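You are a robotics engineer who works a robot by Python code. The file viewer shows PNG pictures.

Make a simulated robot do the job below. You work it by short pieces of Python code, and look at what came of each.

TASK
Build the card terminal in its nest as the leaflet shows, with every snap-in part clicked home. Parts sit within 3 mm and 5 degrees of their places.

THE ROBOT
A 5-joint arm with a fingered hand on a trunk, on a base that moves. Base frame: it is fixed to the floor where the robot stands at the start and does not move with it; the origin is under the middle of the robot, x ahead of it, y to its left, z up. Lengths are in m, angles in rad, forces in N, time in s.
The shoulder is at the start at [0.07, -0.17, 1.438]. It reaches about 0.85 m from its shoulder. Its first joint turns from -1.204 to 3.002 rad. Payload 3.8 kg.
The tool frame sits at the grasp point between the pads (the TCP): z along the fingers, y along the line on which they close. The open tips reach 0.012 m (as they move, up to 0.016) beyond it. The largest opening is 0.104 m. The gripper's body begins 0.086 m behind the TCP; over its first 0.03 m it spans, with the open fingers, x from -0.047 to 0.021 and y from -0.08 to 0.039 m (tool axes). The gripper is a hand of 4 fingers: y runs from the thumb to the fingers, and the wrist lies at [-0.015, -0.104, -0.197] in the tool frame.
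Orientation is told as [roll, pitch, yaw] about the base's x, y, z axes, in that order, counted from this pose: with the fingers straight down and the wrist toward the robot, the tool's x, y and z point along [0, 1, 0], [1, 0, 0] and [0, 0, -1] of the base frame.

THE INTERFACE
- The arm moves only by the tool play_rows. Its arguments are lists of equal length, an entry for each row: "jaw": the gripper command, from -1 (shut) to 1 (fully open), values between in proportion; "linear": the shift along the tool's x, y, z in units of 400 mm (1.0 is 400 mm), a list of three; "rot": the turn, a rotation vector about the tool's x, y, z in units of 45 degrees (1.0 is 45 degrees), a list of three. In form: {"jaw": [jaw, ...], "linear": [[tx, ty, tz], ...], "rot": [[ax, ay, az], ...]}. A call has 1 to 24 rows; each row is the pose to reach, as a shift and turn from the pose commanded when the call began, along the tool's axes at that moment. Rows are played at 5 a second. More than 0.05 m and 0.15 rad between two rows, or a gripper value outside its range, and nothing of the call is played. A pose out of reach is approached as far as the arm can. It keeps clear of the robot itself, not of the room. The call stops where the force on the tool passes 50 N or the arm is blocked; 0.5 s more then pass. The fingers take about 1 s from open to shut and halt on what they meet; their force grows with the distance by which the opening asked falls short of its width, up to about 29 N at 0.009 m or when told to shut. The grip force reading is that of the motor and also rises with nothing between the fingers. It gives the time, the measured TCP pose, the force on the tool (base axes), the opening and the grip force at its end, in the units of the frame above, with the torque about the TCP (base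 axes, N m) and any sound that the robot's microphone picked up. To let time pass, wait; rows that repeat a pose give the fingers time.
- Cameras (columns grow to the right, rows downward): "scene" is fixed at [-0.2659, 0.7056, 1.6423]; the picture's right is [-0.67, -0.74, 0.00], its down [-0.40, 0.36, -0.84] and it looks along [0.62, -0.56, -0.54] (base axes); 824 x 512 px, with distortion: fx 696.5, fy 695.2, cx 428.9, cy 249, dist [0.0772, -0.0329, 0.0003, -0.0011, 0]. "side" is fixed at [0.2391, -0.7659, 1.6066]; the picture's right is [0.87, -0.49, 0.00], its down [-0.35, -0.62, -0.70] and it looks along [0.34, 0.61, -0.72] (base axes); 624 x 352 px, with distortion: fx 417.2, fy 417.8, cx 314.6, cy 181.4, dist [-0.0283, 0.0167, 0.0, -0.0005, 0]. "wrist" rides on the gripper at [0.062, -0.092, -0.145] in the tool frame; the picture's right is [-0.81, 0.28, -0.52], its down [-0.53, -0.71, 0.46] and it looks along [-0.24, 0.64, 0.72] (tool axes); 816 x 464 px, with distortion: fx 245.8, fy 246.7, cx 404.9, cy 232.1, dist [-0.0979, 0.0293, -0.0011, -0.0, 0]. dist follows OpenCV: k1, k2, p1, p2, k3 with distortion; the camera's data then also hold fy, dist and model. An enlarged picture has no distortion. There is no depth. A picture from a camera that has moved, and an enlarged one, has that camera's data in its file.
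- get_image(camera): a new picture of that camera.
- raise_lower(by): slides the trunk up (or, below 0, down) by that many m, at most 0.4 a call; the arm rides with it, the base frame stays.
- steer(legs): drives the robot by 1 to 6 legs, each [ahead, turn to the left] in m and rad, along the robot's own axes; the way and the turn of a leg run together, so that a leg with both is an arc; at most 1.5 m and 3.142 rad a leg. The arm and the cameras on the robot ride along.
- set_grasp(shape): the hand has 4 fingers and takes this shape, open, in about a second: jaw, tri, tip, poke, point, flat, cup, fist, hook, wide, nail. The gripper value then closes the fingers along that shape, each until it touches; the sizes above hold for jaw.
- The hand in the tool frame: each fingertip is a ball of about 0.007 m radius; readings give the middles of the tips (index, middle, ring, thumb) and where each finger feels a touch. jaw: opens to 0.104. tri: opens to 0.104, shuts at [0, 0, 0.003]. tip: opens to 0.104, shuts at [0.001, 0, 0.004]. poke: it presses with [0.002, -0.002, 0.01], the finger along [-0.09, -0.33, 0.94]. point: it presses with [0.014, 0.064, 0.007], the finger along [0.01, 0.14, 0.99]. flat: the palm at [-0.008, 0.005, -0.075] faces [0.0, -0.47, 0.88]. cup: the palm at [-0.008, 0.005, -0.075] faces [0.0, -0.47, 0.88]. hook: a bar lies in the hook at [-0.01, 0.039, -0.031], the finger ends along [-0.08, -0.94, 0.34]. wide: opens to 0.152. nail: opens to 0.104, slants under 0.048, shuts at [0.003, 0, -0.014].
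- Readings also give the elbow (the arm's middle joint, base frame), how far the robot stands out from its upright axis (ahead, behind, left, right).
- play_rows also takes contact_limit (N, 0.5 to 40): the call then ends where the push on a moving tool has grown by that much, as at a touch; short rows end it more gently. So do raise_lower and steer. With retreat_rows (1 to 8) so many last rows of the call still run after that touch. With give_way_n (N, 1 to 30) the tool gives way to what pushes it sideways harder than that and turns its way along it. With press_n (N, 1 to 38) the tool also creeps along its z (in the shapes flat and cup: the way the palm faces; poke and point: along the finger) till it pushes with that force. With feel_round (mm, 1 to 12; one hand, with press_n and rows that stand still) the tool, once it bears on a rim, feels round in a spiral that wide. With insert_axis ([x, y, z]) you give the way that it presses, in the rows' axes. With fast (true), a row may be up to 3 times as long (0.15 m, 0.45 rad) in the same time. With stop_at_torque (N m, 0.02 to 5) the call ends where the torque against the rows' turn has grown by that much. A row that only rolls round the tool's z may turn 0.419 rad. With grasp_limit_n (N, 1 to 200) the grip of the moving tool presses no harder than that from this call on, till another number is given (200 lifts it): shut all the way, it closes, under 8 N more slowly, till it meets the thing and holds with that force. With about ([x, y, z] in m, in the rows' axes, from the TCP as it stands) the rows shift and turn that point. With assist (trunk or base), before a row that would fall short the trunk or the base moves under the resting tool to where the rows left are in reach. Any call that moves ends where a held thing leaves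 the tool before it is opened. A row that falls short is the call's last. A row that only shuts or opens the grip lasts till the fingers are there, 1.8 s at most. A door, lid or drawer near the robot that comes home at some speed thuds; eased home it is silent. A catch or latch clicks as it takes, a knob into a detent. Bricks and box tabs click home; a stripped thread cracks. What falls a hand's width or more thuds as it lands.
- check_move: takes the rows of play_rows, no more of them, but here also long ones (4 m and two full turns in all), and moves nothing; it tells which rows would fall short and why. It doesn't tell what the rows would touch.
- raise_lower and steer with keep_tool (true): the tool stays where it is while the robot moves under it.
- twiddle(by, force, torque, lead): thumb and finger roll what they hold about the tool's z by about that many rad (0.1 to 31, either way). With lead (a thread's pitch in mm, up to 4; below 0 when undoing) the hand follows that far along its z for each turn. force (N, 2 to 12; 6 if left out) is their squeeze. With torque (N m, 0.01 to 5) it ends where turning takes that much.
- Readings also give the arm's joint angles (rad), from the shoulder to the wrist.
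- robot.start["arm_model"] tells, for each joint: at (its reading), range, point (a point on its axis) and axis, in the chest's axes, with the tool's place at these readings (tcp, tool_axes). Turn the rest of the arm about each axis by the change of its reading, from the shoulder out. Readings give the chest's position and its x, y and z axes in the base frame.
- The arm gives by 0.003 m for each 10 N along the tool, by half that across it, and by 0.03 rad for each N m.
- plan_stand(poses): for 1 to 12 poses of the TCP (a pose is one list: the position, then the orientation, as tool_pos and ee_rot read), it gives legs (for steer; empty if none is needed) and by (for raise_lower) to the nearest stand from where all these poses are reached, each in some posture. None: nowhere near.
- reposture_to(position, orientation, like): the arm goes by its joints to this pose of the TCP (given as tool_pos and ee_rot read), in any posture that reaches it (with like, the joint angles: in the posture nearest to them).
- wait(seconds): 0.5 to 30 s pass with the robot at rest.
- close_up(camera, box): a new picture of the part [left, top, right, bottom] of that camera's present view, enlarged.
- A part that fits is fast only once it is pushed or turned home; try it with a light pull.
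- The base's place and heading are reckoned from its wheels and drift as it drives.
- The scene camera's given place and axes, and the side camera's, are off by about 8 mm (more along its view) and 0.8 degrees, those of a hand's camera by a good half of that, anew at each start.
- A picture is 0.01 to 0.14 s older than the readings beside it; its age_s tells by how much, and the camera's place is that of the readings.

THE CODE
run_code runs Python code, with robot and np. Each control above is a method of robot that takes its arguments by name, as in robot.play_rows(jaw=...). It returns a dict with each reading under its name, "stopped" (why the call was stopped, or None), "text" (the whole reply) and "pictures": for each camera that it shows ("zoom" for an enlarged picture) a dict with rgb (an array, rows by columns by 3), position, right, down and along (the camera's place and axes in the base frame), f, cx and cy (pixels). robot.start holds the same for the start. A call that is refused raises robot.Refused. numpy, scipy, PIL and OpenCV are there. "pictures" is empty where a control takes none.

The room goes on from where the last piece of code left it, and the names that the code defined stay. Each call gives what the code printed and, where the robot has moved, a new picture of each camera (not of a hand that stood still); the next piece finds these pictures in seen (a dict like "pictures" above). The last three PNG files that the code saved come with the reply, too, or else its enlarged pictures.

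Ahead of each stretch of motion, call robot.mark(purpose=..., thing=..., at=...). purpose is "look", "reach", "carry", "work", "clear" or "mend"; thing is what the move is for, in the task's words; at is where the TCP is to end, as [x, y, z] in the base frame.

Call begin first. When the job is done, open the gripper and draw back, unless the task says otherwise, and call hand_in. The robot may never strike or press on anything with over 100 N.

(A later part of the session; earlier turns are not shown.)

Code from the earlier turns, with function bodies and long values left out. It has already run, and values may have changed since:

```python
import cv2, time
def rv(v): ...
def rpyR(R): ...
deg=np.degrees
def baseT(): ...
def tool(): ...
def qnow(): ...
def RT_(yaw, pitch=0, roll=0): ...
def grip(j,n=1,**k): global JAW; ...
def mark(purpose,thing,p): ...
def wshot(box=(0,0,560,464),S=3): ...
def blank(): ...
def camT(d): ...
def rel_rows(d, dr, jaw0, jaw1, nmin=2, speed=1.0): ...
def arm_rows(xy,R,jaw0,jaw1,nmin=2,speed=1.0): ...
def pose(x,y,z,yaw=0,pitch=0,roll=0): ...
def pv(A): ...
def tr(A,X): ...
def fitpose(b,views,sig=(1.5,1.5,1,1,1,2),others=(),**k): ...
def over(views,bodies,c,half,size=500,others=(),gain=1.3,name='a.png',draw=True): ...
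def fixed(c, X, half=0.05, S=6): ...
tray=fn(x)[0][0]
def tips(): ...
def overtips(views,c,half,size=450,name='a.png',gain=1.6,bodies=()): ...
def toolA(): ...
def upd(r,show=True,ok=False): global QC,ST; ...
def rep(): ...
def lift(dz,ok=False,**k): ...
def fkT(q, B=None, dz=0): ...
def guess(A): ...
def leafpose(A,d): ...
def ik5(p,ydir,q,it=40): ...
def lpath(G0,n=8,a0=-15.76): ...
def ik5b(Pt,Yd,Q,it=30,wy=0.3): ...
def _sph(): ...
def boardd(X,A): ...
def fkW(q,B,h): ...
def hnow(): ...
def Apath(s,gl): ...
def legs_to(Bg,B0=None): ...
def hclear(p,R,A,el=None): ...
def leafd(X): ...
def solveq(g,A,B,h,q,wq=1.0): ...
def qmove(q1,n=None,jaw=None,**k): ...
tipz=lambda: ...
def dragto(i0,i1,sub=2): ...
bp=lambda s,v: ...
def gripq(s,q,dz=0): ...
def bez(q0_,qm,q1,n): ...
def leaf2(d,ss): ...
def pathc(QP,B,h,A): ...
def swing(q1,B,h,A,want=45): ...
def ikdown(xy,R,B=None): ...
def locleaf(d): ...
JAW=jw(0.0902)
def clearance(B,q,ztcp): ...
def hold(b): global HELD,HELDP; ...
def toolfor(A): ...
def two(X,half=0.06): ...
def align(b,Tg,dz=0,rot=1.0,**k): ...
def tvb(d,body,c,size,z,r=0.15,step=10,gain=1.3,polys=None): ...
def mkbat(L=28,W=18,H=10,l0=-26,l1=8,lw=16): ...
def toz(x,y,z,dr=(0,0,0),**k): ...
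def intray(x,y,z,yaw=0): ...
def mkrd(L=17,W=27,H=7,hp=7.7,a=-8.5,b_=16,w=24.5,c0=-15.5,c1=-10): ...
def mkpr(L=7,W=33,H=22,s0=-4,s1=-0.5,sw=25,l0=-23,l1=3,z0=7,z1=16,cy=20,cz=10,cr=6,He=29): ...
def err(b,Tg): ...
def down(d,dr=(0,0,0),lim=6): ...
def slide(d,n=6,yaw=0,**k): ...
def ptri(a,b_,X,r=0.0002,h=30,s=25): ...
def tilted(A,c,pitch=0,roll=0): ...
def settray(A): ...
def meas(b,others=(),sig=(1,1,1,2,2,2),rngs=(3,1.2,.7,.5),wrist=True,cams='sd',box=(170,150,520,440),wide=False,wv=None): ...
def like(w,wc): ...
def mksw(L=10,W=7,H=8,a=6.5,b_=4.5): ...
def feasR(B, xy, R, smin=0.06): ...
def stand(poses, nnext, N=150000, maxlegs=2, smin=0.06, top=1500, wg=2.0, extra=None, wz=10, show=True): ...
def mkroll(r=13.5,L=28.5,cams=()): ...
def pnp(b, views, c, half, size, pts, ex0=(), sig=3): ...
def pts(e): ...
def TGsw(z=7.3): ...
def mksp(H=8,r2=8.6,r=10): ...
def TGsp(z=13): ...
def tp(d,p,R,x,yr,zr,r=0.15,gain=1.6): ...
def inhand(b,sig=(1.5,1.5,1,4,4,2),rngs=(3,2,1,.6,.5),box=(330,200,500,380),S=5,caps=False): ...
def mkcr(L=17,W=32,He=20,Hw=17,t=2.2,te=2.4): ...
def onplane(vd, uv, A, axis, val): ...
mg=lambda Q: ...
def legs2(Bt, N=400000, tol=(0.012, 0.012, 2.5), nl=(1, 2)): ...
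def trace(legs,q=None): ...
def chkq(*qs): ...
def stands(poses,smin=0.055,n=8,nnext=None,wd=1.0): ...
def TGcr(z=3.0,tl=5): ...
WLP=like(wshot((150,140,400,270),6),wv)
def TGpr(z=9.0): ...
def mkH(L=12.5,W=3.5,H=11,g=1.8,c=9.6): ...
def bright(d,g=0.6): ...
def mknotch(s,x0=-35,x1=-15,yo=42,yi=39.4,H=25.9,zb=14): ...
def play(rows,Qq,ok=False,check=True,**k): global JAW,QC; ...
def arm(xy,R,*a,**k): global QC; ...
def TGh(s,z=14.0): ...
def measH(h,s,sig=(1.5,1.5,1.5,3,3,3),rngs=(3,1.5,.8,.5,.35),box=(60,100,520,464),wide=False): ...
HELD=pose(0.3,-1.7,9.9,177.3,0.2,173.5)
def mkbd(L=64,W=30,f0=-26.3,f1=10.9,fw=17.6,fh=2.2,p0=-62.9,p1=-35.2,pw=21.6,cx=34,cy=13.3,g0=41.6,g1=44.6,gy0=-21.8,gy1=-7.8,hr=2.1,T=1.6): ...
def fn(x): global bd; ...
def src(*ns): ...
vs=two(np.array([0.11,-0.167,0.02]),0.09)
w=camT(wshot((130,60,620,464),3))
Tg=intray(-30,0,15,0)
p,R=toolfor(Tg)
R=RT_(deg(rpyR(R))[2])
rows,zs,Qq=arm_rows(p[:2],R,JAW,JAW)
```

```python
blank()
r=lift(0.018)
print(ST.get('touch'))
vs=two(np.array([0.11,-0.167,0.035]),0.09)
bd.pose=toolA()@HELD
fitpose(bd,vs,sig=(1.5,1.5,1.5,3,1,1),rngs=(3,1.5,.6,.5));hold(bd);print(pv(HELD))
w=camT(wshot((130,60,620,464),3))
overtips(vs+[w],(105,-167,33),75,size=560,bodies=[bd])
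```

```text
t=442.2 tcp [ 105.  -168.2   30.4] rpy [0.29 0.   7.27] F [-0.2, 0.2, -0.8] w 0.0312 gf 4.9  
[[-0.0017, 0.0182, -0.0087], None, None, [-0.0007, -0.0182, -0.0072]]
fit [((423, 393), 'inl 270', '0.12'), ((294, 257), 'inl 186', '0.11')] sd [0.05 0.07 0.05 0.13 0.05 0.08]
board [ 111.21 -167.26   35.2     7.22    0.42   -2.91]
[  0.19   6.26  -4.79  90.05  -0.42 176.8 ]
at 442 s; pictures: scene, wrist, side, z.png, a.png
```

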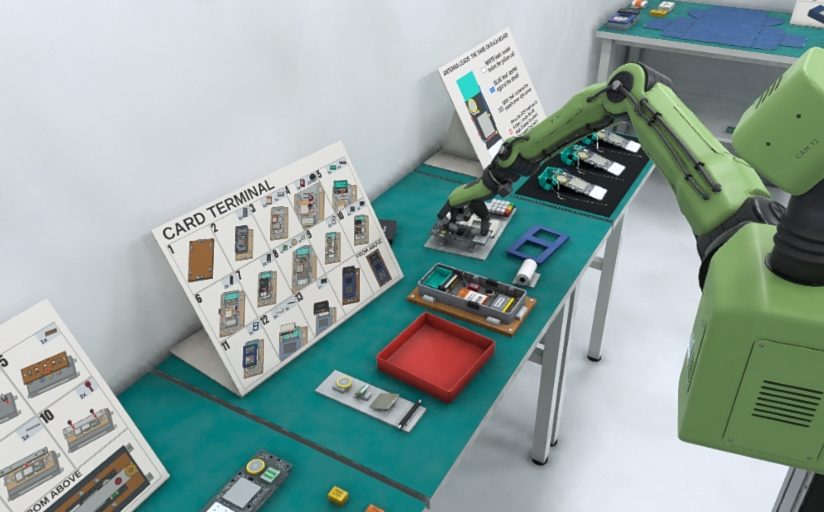

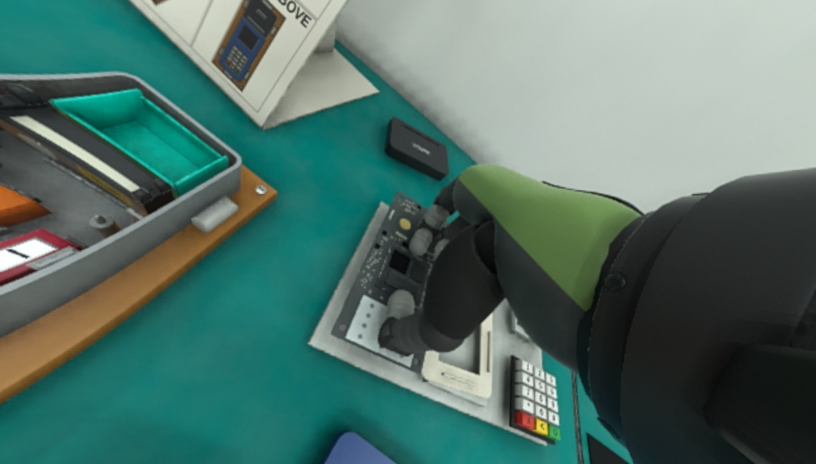

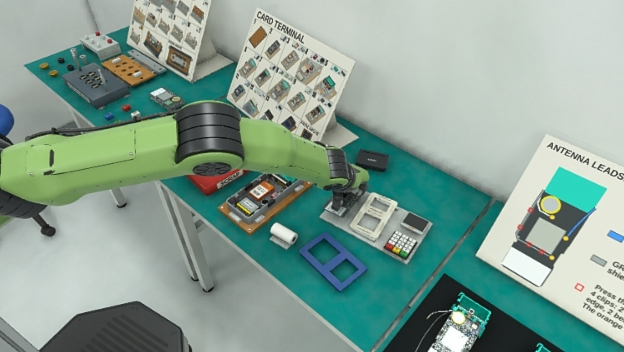

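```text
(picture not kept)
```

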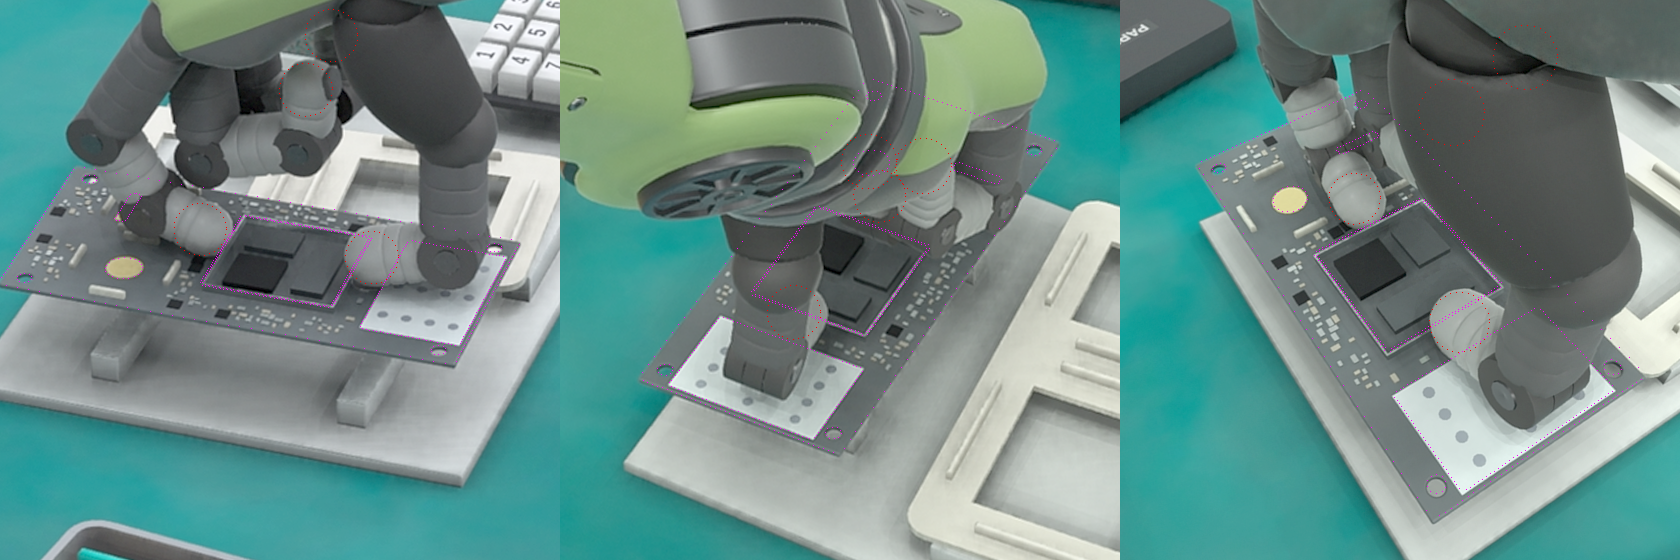

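```python
blank()
Tg=intray(-30,0,15,0);p,R=toolfor(Tg);print(p,deg(rpyR(R)))
rows,zs,Qq=arm_rows(p[:2],R,JAW,JAW,speed=0.7);print(zs.round(3),Qq[-1].round(2))
lift(0.044-zs.min())
play(rows,Qq);rep()
vs=meas(bd,sig=(2,2,2,2,1,1),rngs=(4,2,1,.6,.5),wide=True,box=(130,100,560,464))
print(err(bd,intray(-30,0,15,0)))
over(vs,[bd,tray],(-30,0,40),85,size=560)
```

```text
[-0.0356 -0.0002  0.0202] [ 3.1446 -0.3576  0.3041]
[ 0.03   0.025  0.013 -0.002 -0.017 -0.03  -0.038 -0.042 -0.044 -0.043 -0.042 -0.041] [-0.98  2.19  2.11 -0.64  2.39]
t=443.8 tcp [ 103.6 -168.3  117. ] rpy [0.34 0.   7.27] F [0.1, 0.3, 0.2] w 0.0312 gf 5.1  
t=446.6 tcp [-38.1  -0.9  47. ] rpy [ 2.86 -0.06  0.1 ] F [0.3, -0.5, 0.4] w 0.0312 gf 5.5  
tray [ 0.58 -0.11  9.99  0.27  0.07 -0.05]
fit [((697, 631), 'inl 586', '0.04')] sd [0.03 0.04 0.14 0.09 0.05 0.02]
cam moved [ 0.56 -2.57  0.09 -0.04  0.03 -0.02]
tcp moved by [ 0.56 -2.57  0.09] turn [-0.04  0.03 -0.02]
fit [((326, 308), 'inl 257', '0.08'), ((419, 356), 'inl 225', '0.18'), ((378, 227), 'inl 96', '0.32')] sd [0.05 0.04 0.07 0.17 0.07 0.06]
board [-30.54  -2.27  50.41  -0.36   0.59 -10.45]
in shell [-31.18  -2.05  40.38  -0.63   0.52 -10.4 ]
[ -1.14  -2.03  25.38 -10.4    0.52  -0.57]
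at 447 s; pictures: scene, wrist, side, z.png, a.png
```

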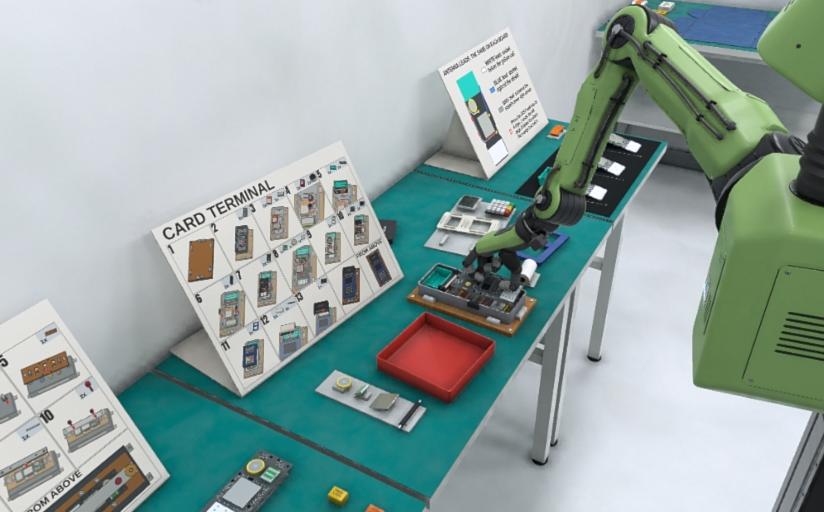

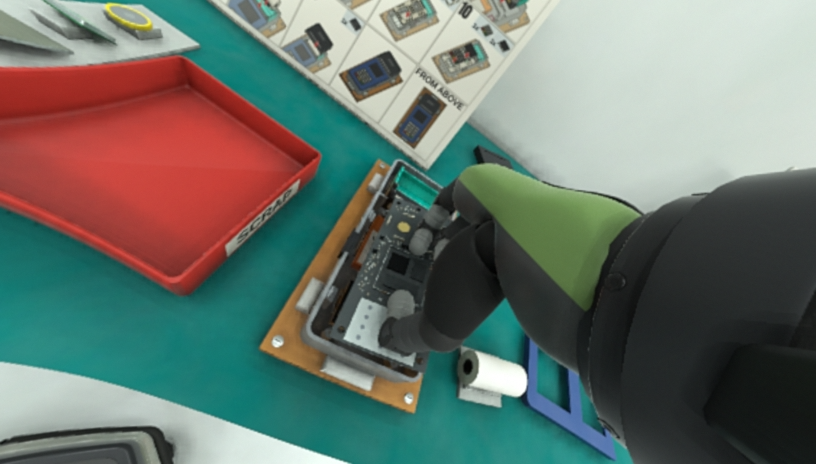

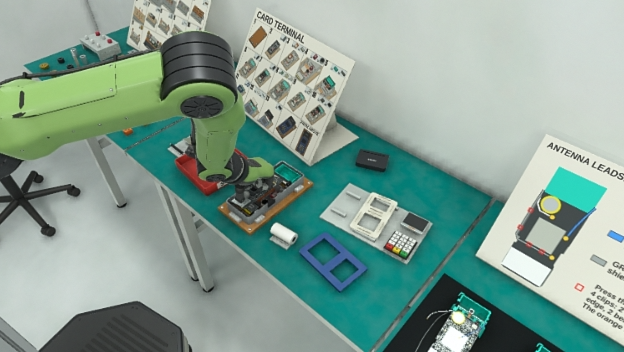

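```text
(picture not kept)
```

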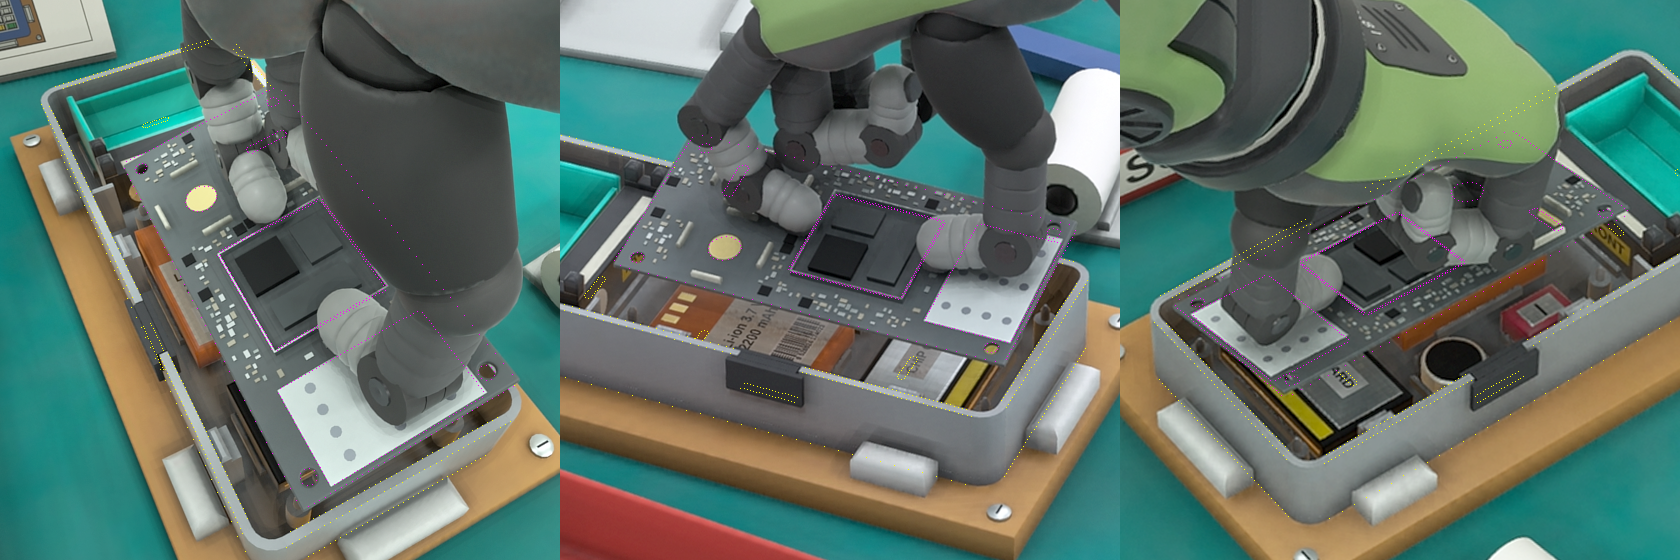

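```python
blank()
for k in range(2): fitpose(bd,vs,sig=(1,1,1,4,1,1),rngs=(3,1.5,.6,.5),others=[tray])
print(err(bd,intray(-30,0,15,0)));print(pv(np.linalg.inv(toolA())@bd.pose),ST.get('touch'))
print(tr(np.linalg.inv(bd.pose),tips()).round(1))
over(vs,[bd,tray],(-30,0,40),85,size=560)
```

```text
fit [((323, 317), 'inl 267', '0.06'), ((417, 384), 'inl 247', '0.13'), ((371, 324), 'inl 164', '0.25')] sd [0.04 0.04 0.05 0.12 0.05 0.05]
board [-30.96  -2.19  51.55  -0.4    0.49 -13.18]
fit [((323, 318), 'inl 267', '0.06'), ((417, 384), 'inl 247', '0.14'), ((371, 324), 'inl 164', '0.25')] sd [0.04 0.04 0.05 0.12 0.05 0.05]
board [-30.96  -2.19  51.55  -0.4    0.49 -13.19]
[ -1.56  -1.95  26.52 -13.13   0.43  -0.6 ]
[  1.5    6.6   -4.38  90.51  -0.52 163.95] [[-0.0016, 0.0178, -0.0086], None, None, [-0.0009, -0.0191, -0.0068]]
[[ 16.1  -2.6   9.7]
 [-10.5 -24.3  47.3]
 [-12.  -42.4  50.4]
 [-32.2  -3.3   9.7]]
at 447 s; pictures: z.png, a.png
```

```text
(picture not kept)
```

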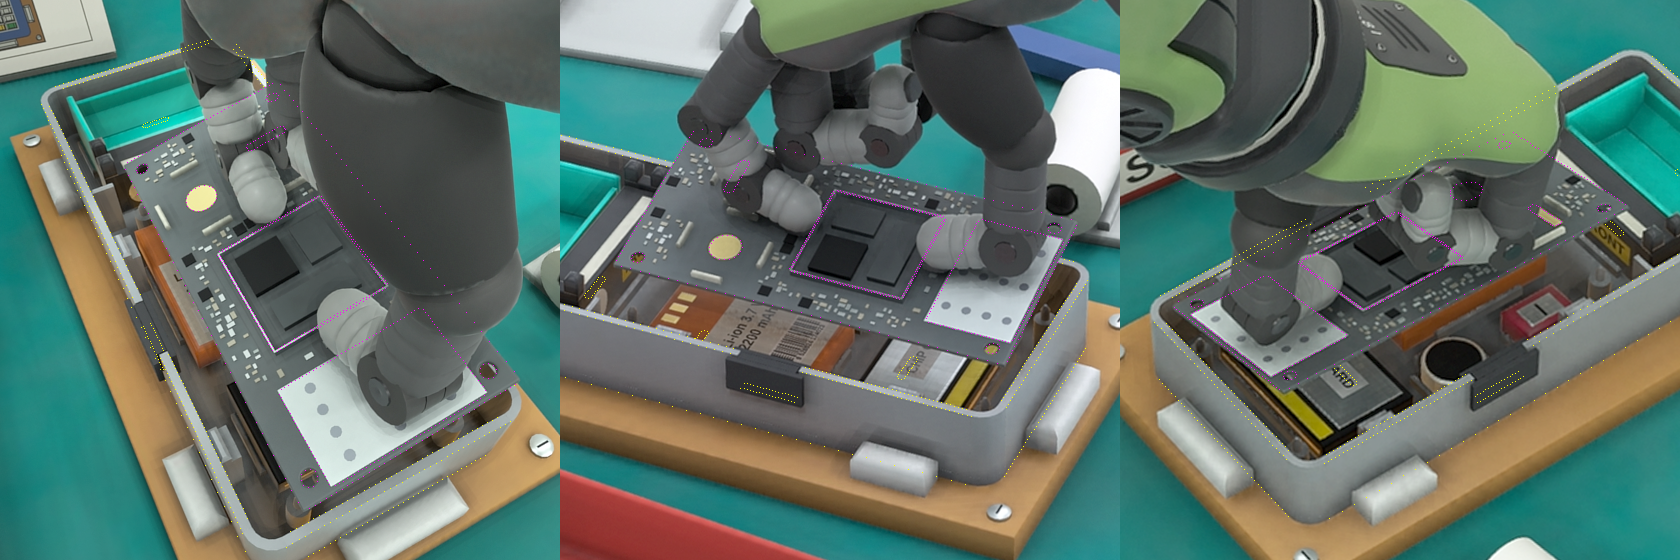

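```python
blank()
Tg=intray(-30,0,15,0)
w=cv2.Rodrigues(Tg[:3,:3]@bd.pose[:3,:3].T)[0].ravel();rows,dz,Qq=rel_rows(np.array([0.0015,0.002,0]),w,JAW,JAW);print(dz,Qq[-1].round(2),len(dz))
print(robot.check_move(**rows)['text'][:200])
```

```text
[0.     0.012  0.0181] [-0.83  1.93  2.05 -0.38  2.26] 3
every row is in reach
fingertips at the last pose, as now bent (base frame): [[0.469, -0.079, 0.9], [0.452, -0.109, 0.938], [0.457, -0.126, 0.94], [0.425, -0.095, 0.9]]
at 447 s; pictures: scene, wrist, side, z.png
```

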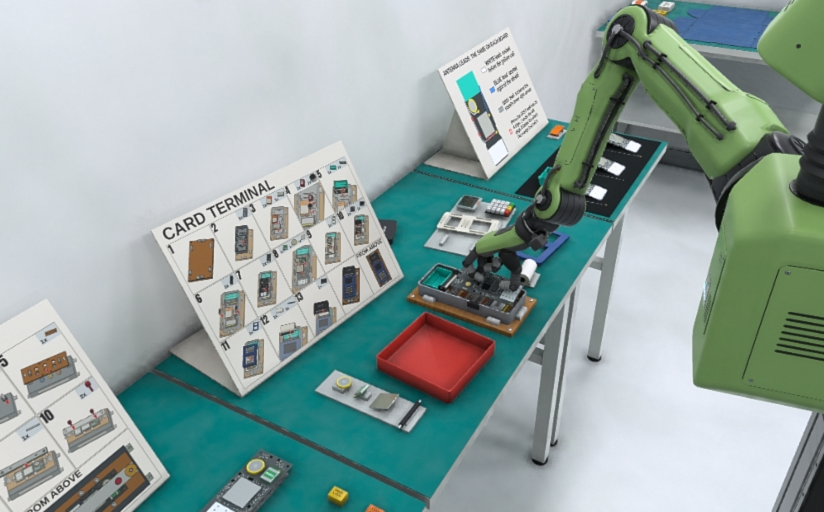

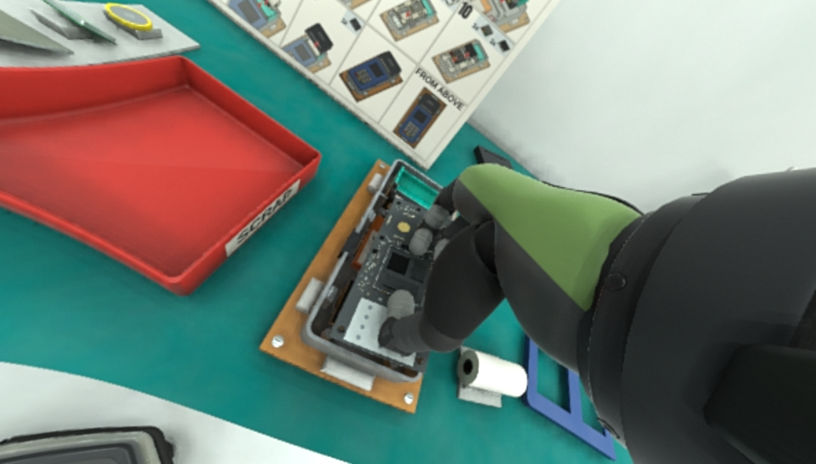

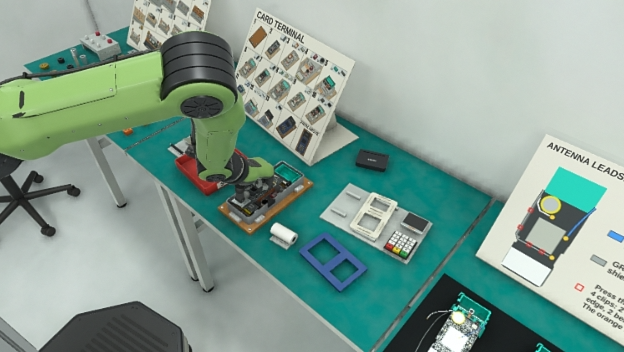

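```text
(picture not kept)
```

```python
blank()
def align2(b,Tg,dz=0,nmin=4,rot=1.0,lim=None):
    Tg=Tg.copy();Tg[2,3]+=dz;w=cv2.Rodrigues(Tg[:3,:3]@b.pose[:3,:3].T)[0].ravel()*rot;Rr=rv(w);p=tool()[0]*1e3
    d=Tg[:3,3]+Rr@(p-b.pose[:3,3])-p;print('align by',d.round(2),deg(w).round(2))
    rows,dz_,Qq=rel_rows(d/1e3,w,JAW,JAW,nmin=nmin);rest=d[2]/1e3-dz_[-1]
    pre=max(0,rest) if dz_.min()>-0.001 else max(0,rest,min(-dz_.min()+min(0,d[2]/1e3),-dz_.min()))
    if pre>0.0002: upd(robot.raise_lower(by=float(pre)),False);rest-=pre
    play(rows,Qq)
    if rest<-0.0002:
        if lim: upd(robot.raise_lower(by=float(rest),contact_limit=lim),False,True)
        else: upd(robot.raise_lower(by=float(rest)),False)
    rep()
    b.pose=b.pose.copy();b.pose[:3,:3]=Rr@b.pose[:3,:3];b.pose[:3,3]=Tg[:3,3]
align2(bd,intray(-30,0,15,0),dz=16,nmin=6)
vs=meas(bd,sig=(1.5,1.5,1.5,5,1,1),rngs=(4,2,1,.6,.5),box=(130,100,560,464))
print(err(bd,intray(-30,0,15,0)));hold(bd);print(pv(HELD))
over(vs,[bd,tray],(-30,0,35),85,size=560)
```

```text
align by [  1.6    2.93 -10.76] [13.13 -0.43  0.6 ]
t=449.1 tcp [-35.8  -1.1  36.8] rpy [15.87 -1.03  0.66] F [-0.2, -0.1, -0.5] w 0.031 gf 5.1  
tray [ 0.58 -0.12  9.99  0.28  0.07 -0.06]
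fit [((586, 539), 'inl 525', '0.03')] sd [0.03 0.04 0.1  0.1  0.04 0.03]
cam moved [ 1.65  1.98  0.31  0.09 -0.08 -0.02]
tcp moved by [1.65 1.98 0.31] turn [ 0.09 -0.08 -0.02]
fit [((342, 326), 'inl 265', '0.05'), ((433, 393), 'inl 299', '0.08'), ((193, 182), 'inl 105', '0.18')] sd [0.04 0.04 0.05 0.11 0.05 0.05]
board [-29.22   0.22  41.04  -1.12  -0.31  -2.2 ]
in shell [-29.84   0.46  31.01  -1.4   -0.38  -2.14]
[ 0.18  0.47 16.01 -2.14 -0.37 -1.4 ]
[  0.41   4.95  -3.87  91.88  -0.21 161.91]
at 449 s; pictures: scene, wrist, side, z.png, a.png
```

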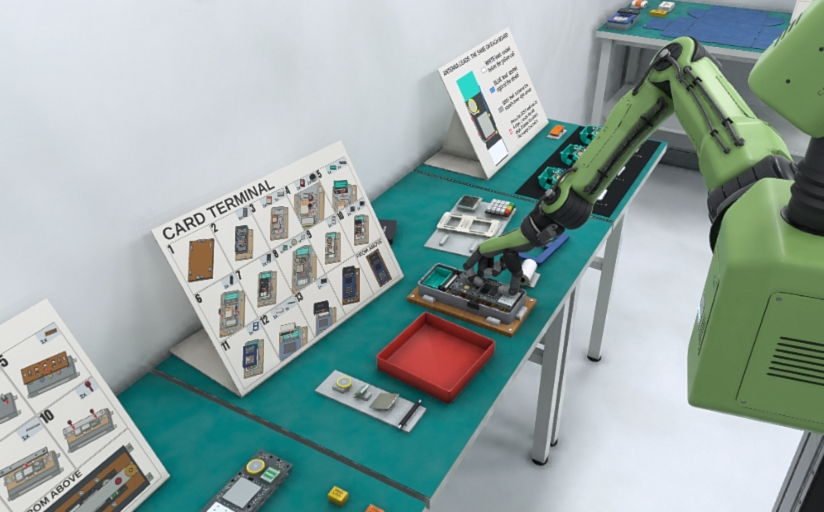

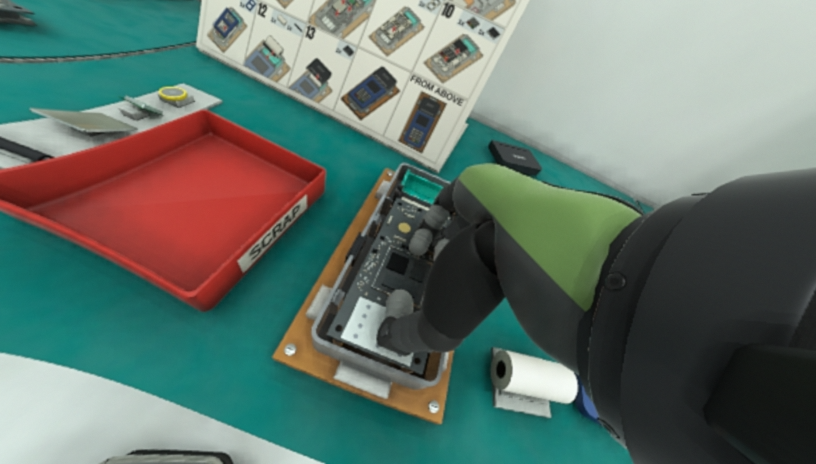

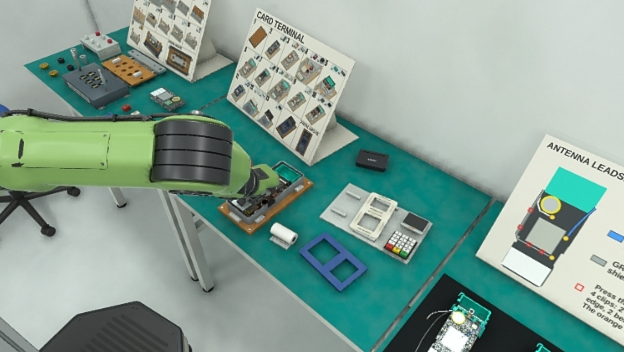

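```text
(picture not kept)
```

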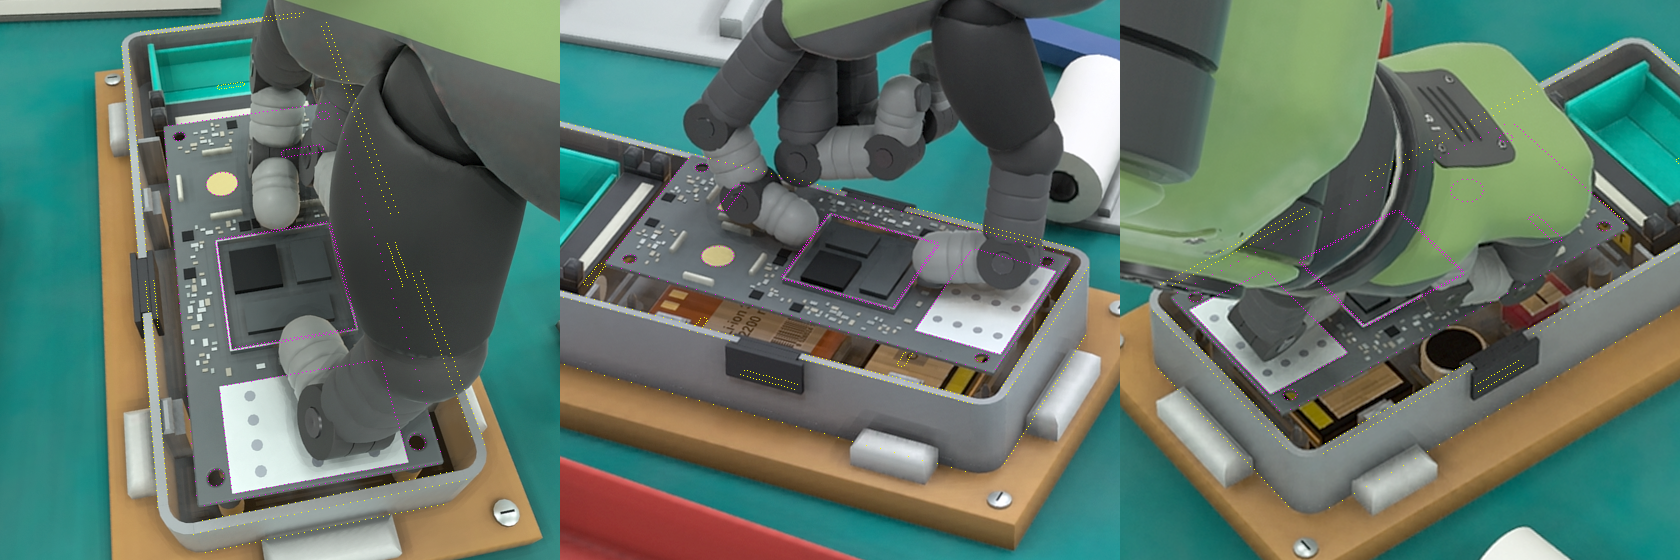

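```python
blank()
Tg=intray(-30,0,15,0)@pose(0,0,0,0,0,-1.0)
align2(bd,Tg,dz=8,nmin=3,lim=3)
vs=meas(bd,sig=(1,1,1,3,1,1),rngs=(3,1.5,.6,.5),box=(130,100,560,464))
print(err(bd,intray(-30,0,15,0)));hold(bd);print(pv(HELD))
H_=np.array([[58,25,0],[58,-25,0],[-58,25,0],[-58,-25,0.]]);print((tr(np.linalg.inv(tray.pose)@bd.pose,H_)-H_-[-30,0,15]).round(2))
over(vs,[bd,tray],(-30,0,35),85,size=560)
```

```text
align by [-0.22 -0.52 -7.97] [1.14 0.38 1.4 ]
t=451.1 tcp [-33.9  -0.1  27.8] rpy [17.07 -0.4   1.66] F [-0.3, -0.7, -0.4] w 0.031 gf 5.4  
tray [ 0.58 -0.12  9.99  0.28  0.07 -0.05]
fit [((580, 549), 'inl 532', '0.03')] sd [0.03 0.04 0.1  0.11 0.04 0.03]
cam moved [-1.99  0.21  0.13  0.08 -0.05 -0.05]
tcp moved by [-1.99  0.21  0.13] turn [ 0.08 -0.05 -0.05]
fit [((338, 327), 'inl 289', '0.04'), ((439, 413), 'inl 329', '0.08'), ((163, 145), 'inl 114', '0.08')] sd [0.03 0.03 0.04 0.1  0.05 0.04]
board [-29.47  -1.09  32.9   -0.02   0.38  -1.62]
in shell [-30.08  -0.84  22.87  -0.29   0.31  -1.57]
[-0.07 -0.84  7.87 -1.57  0.3  -0.29]
[  0.11   6.43  -5.09  91.79  -0.27 161.3 ]
[[ 0.04 -1.15  6.87]
 [-0.21 -1.13  8.24]
 [ 0.04 -0.56  7.49]
 [-0.21 -0.54  8.86]]
at 451 s; pictures: scene, wrist, side, z.png, a.png
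```

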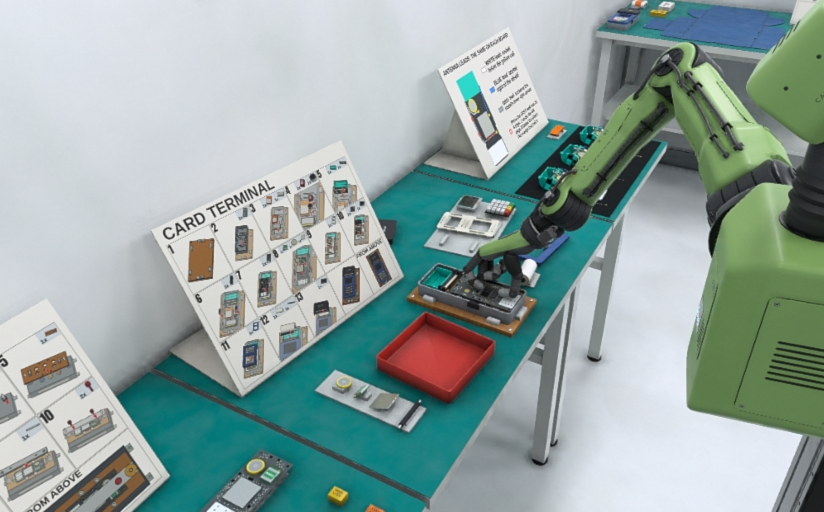

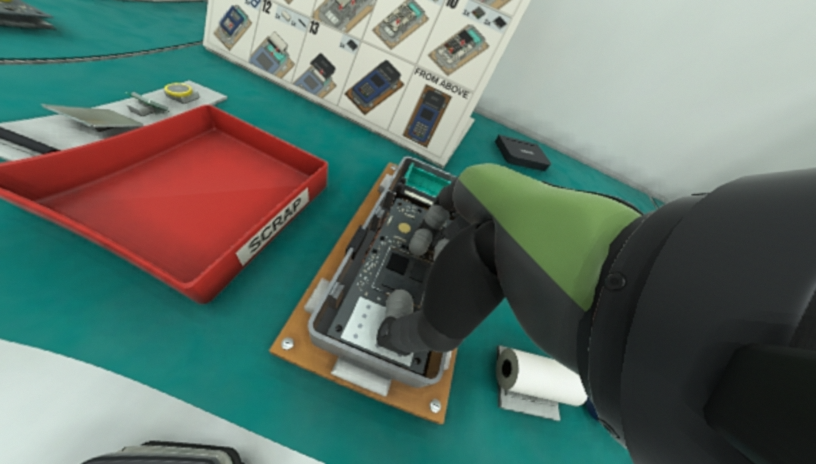

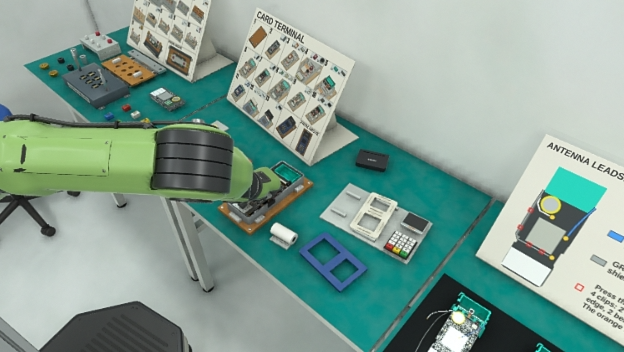

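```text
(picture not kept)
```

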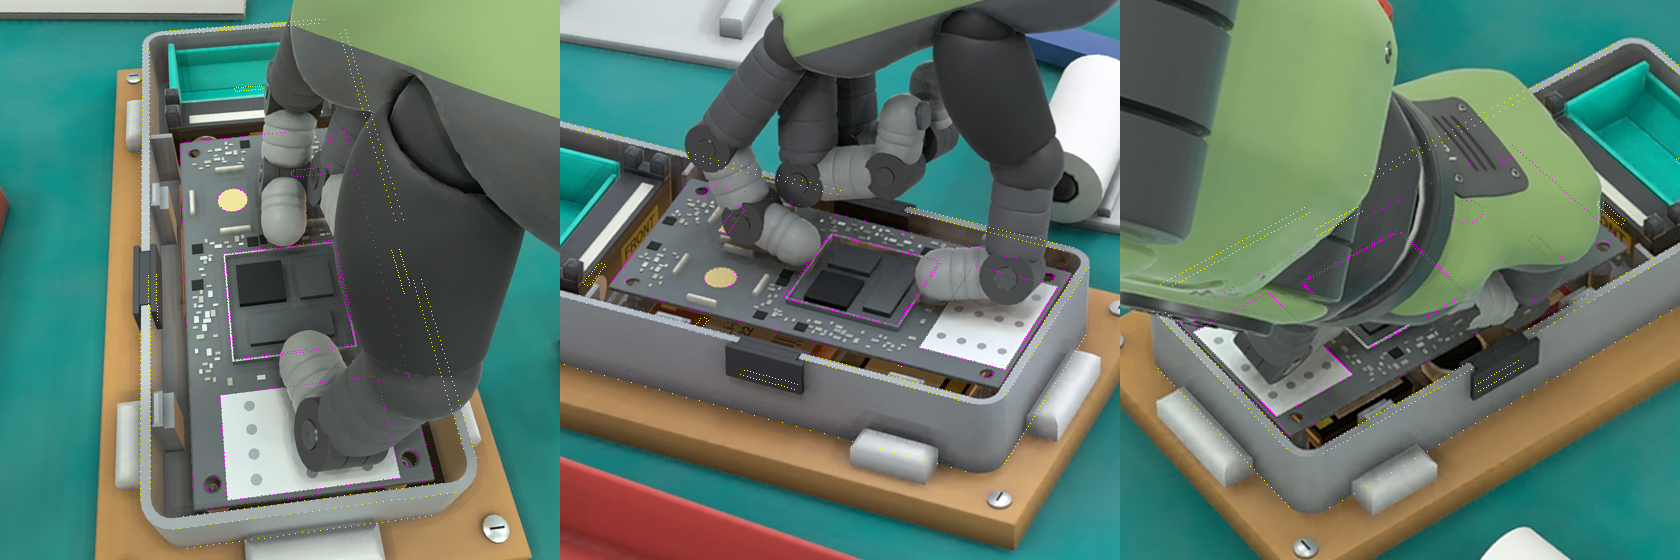

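```python
blank()
r=down([0.05,0.85,-9.0],(0,0,0.31),lim=4)
bd.pose=toolA()@HELD
vs=meas(bd,sig=(1,1,1.5,3,1,1),rngs=(3,1.5,.6,.5),box=(130,100,560,464))
print(err(bd,intray(-30,0,15,0)),ST.get('touch'))
print((tr(np.linalg.inv(tray.pose)@bd.pose,H_)-H_-[-30,0,15]).round(2))
over(vs,[bd,tray],(-30,0,30),85,size=560)
```

```text
t=453.0 tcp [-36.9   1.5  21.3] rpy [17.19 -0.4   2.19] F [-0.6, 0.8, 0.5] w 0.031 gf 5.4  
tray [ 0.57  0.2   9.98  0.26  0.07 -0.06]
fit [((569, 546), 'inl 516', '0.04')] sd [0.03 0.03 0.1  0.11 0.04 0.03]
cam moved [-0.23 -0.45 -0.22  0.01  0.06  0.01]
tcp moved by [-0.23 -0.45 -0.22] turn [0.01 0.06 0.01]
fit [((284, 273), 'inl 240', '0.05'), ((320, 287), 'inl 193', '0.17'), ((119, 111), 'inl 55', '0.26')] sd [0.04 0.04 0.06 0.13 0.06 0.06]
board [-30.03   0.16  24.94   0.36   0.     0.2 ]
in shell [-30.62   0.08  14.91   0.11  -0.07   0.26]
[-0.62  0.08 -0.08  0.26 -0.07  0.11] [[-0.0024, 0.0185, -0.0077], None, None, [-0.0011, -0.0194, -0.0073]]
[[-0.66  0.19  0.1 ]
 [-0.57  0.19 -0.13]
 [-0.66 -0.02 -0.04]
 [-0.57 -0.02 -0.27]]
at 453 s; pictures: scene, wrist, side, z.png, a.png
```

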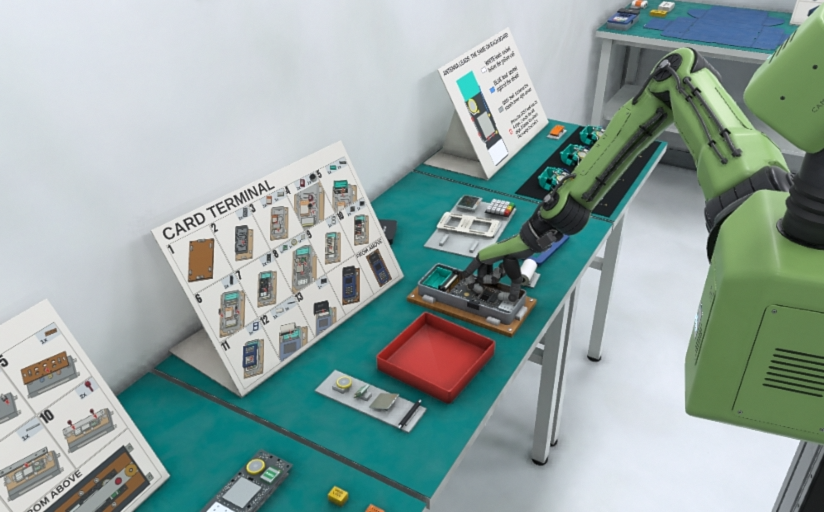

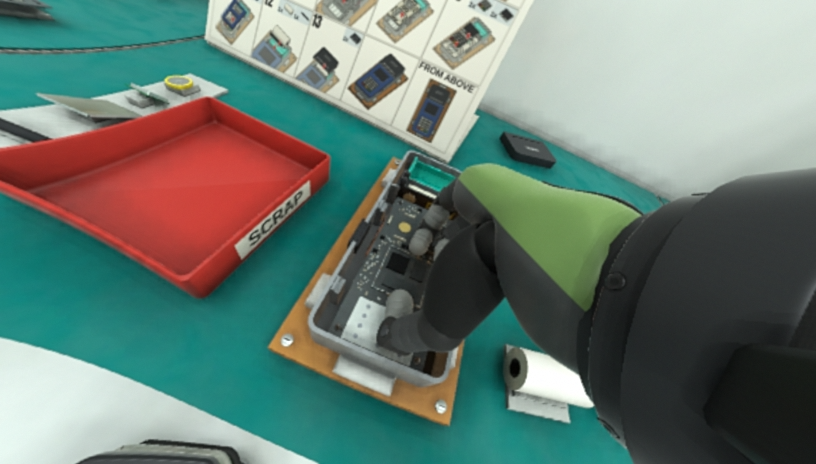

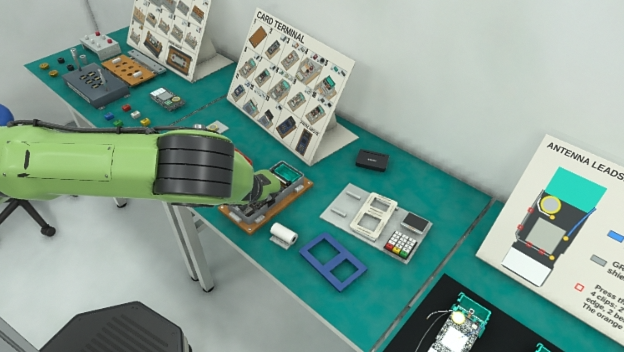

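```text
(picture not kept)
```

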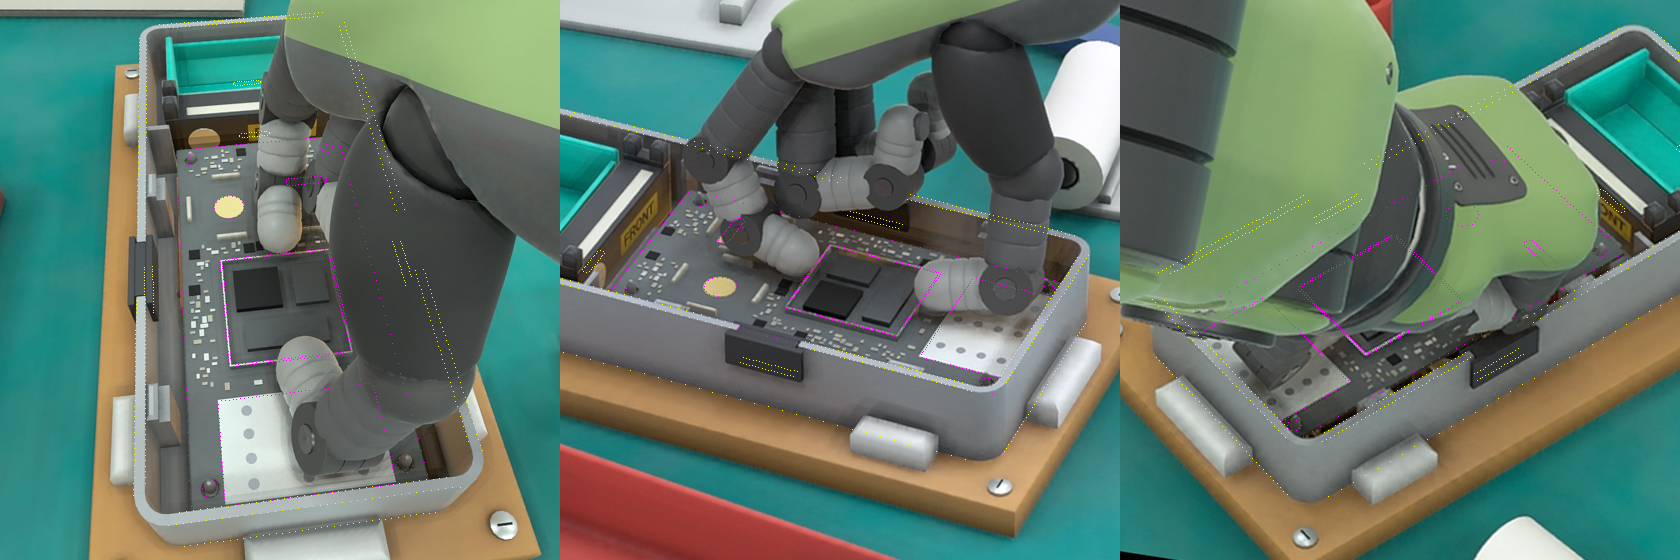

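```python
blank()
mark('work','main board',tool()[0]-[0,0,0.002])
r=lift(-0.005,ok=True,contact_limit=9)
print(ST.get('touch'));print(r['text'][:900])
```

```text
t=454.0 tcp [-35.7   2.5  20.9] rpy [17.13 -0.29  2.2 ] F [-0.8, -0.6, 3.1] w 0.0312 gf 4.5 the force on the tool changed by as much as was asked; the commanded pose is now the measured one 
[[-0.0019, 0.0181, -0.0076], None, None, [-0.0014, -0.0224, -0.0067]]
time: 454.0
tool_pos: [0.4471, -0.0824, 0.8412]
ee_rot: [0.299, -0.005, 0.384]
ft_force: [-0.8, -0.6, 3.1]
moment: [-0.01, 0.04, -0.01]
gripper_width: 0.0312
grip_force: 4.5
shape: nail
fingertips: [[0.0015, 0.0228, -0.0143], [-0.0087, -0.0035, -0.0566], [-0.0252, -0.0051, -0.0646], [0.0038, -0.0252, -0.0152]]
touch: [[-0.0019, 0.0181, -0.0076], -, -, [-0.0014, -0.0224, -0.0067]]
joint angles: [-0.827, 1.923, 0.0, 2.033, 0.0, -0.326, 2.246]
elbow: [0.2967, -0.348, 1.2464]
trunk travel left (down, up): [-0.638, 0.302]
robot x, y, heading: [-0.1159, -0.0313, 0.552]
stands out: [0.51, 0.272, 0.309, 0.563]
chest position: [-0.1133, -0.0324, 1.186]
chest axes: [[0.8486, 0.529, 0.0006], [-0.529, 0.8486, 0.0001], [-0.0004, -0.0004, 1.0]]
stops so far: 1, the hardest at 62 N
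stopped: the force on the tool changed by as much as was asked; the commanded pose is now the measured one
at 454 s; pictures: scene, wrist, side, z.png
```

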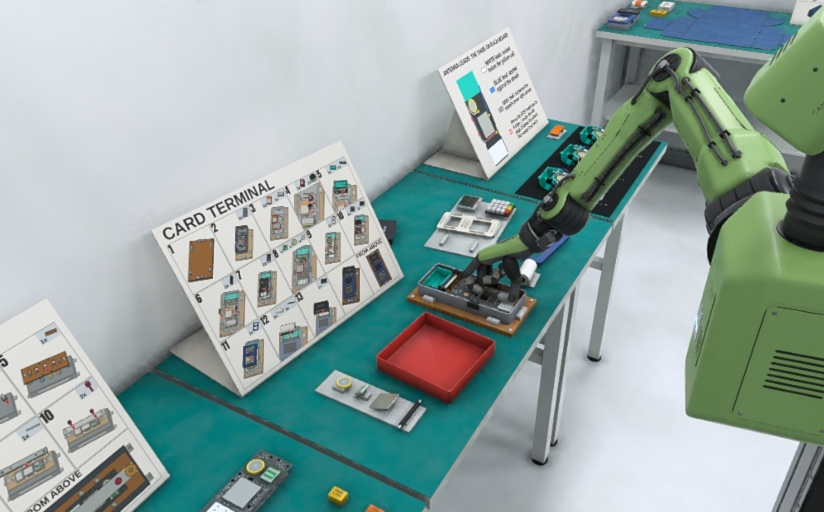

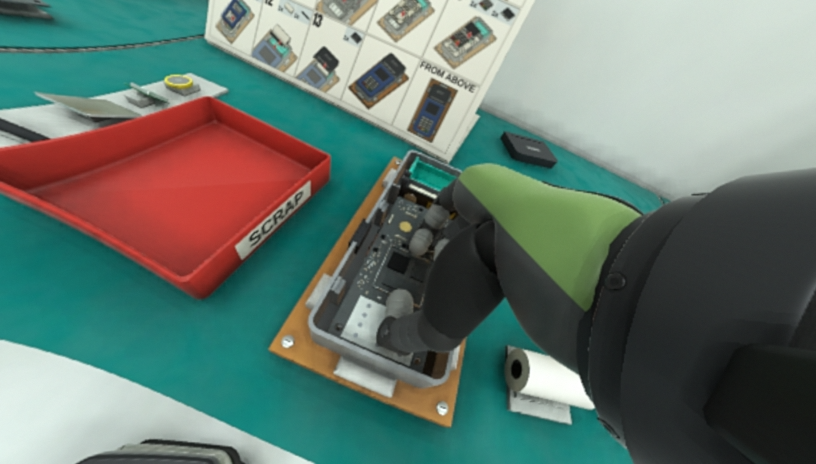

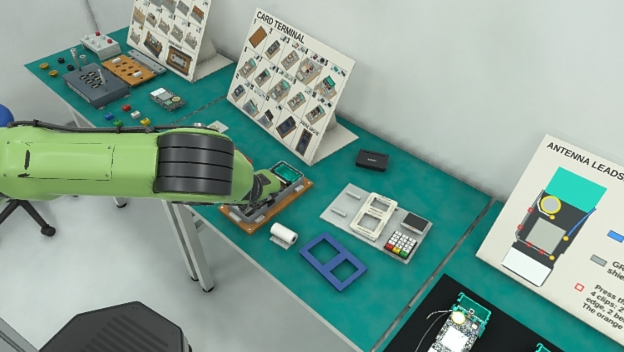

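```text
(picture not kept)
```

```python
blank()
vs=meas(bd,sig=(1,1,1,2,1,1),rngs=(2,1,.6,.5),box=(130,100,560,464))
FS=fixed('s',np.array([0.03,0.315,0.01]),0.09)
wl=like(wshot((0,20,260,200),6),vs[0])
over([FS,WLP,wl],[],(35,315,8),62,size=620)
print(FS['position'],WLP['position'],wl['position'])
```

```text
tray [ 0.66  0.46  9.97  0.06  0.07 -0.07]
fit [((570, 548), 'inl 530', '0.04')] sd [0.03 0.03 0.1  0.11 0.04 0.03]
cam moved [-0.63  0.72 -1.08  0.09  0.01 -0.1 ]
tcp moved by [-0.63  0.72 -1.08] turn [ 0.09  0.01 -0.1 ]
fit [((321, 310), 'inl 269', '0.04'), ((321, 279), 'inl 177', '0.15'), ((127, 116), 'inl 66', '0.22')] sd [0.04 0.04 0.05 0.13 0.06 0.05]
board [-28.71   0.89  24.84   0.06   0.23   0.02]
in shell [-29.39   0.44  14.84  -0.     0.17   0.09]
[-0.4559  0.9816  0.8256] [0.0003 0.1788 0.2221] [-0.1269  0.0129  0.1766]
at 454 s; pictures: z.png, a.png
```

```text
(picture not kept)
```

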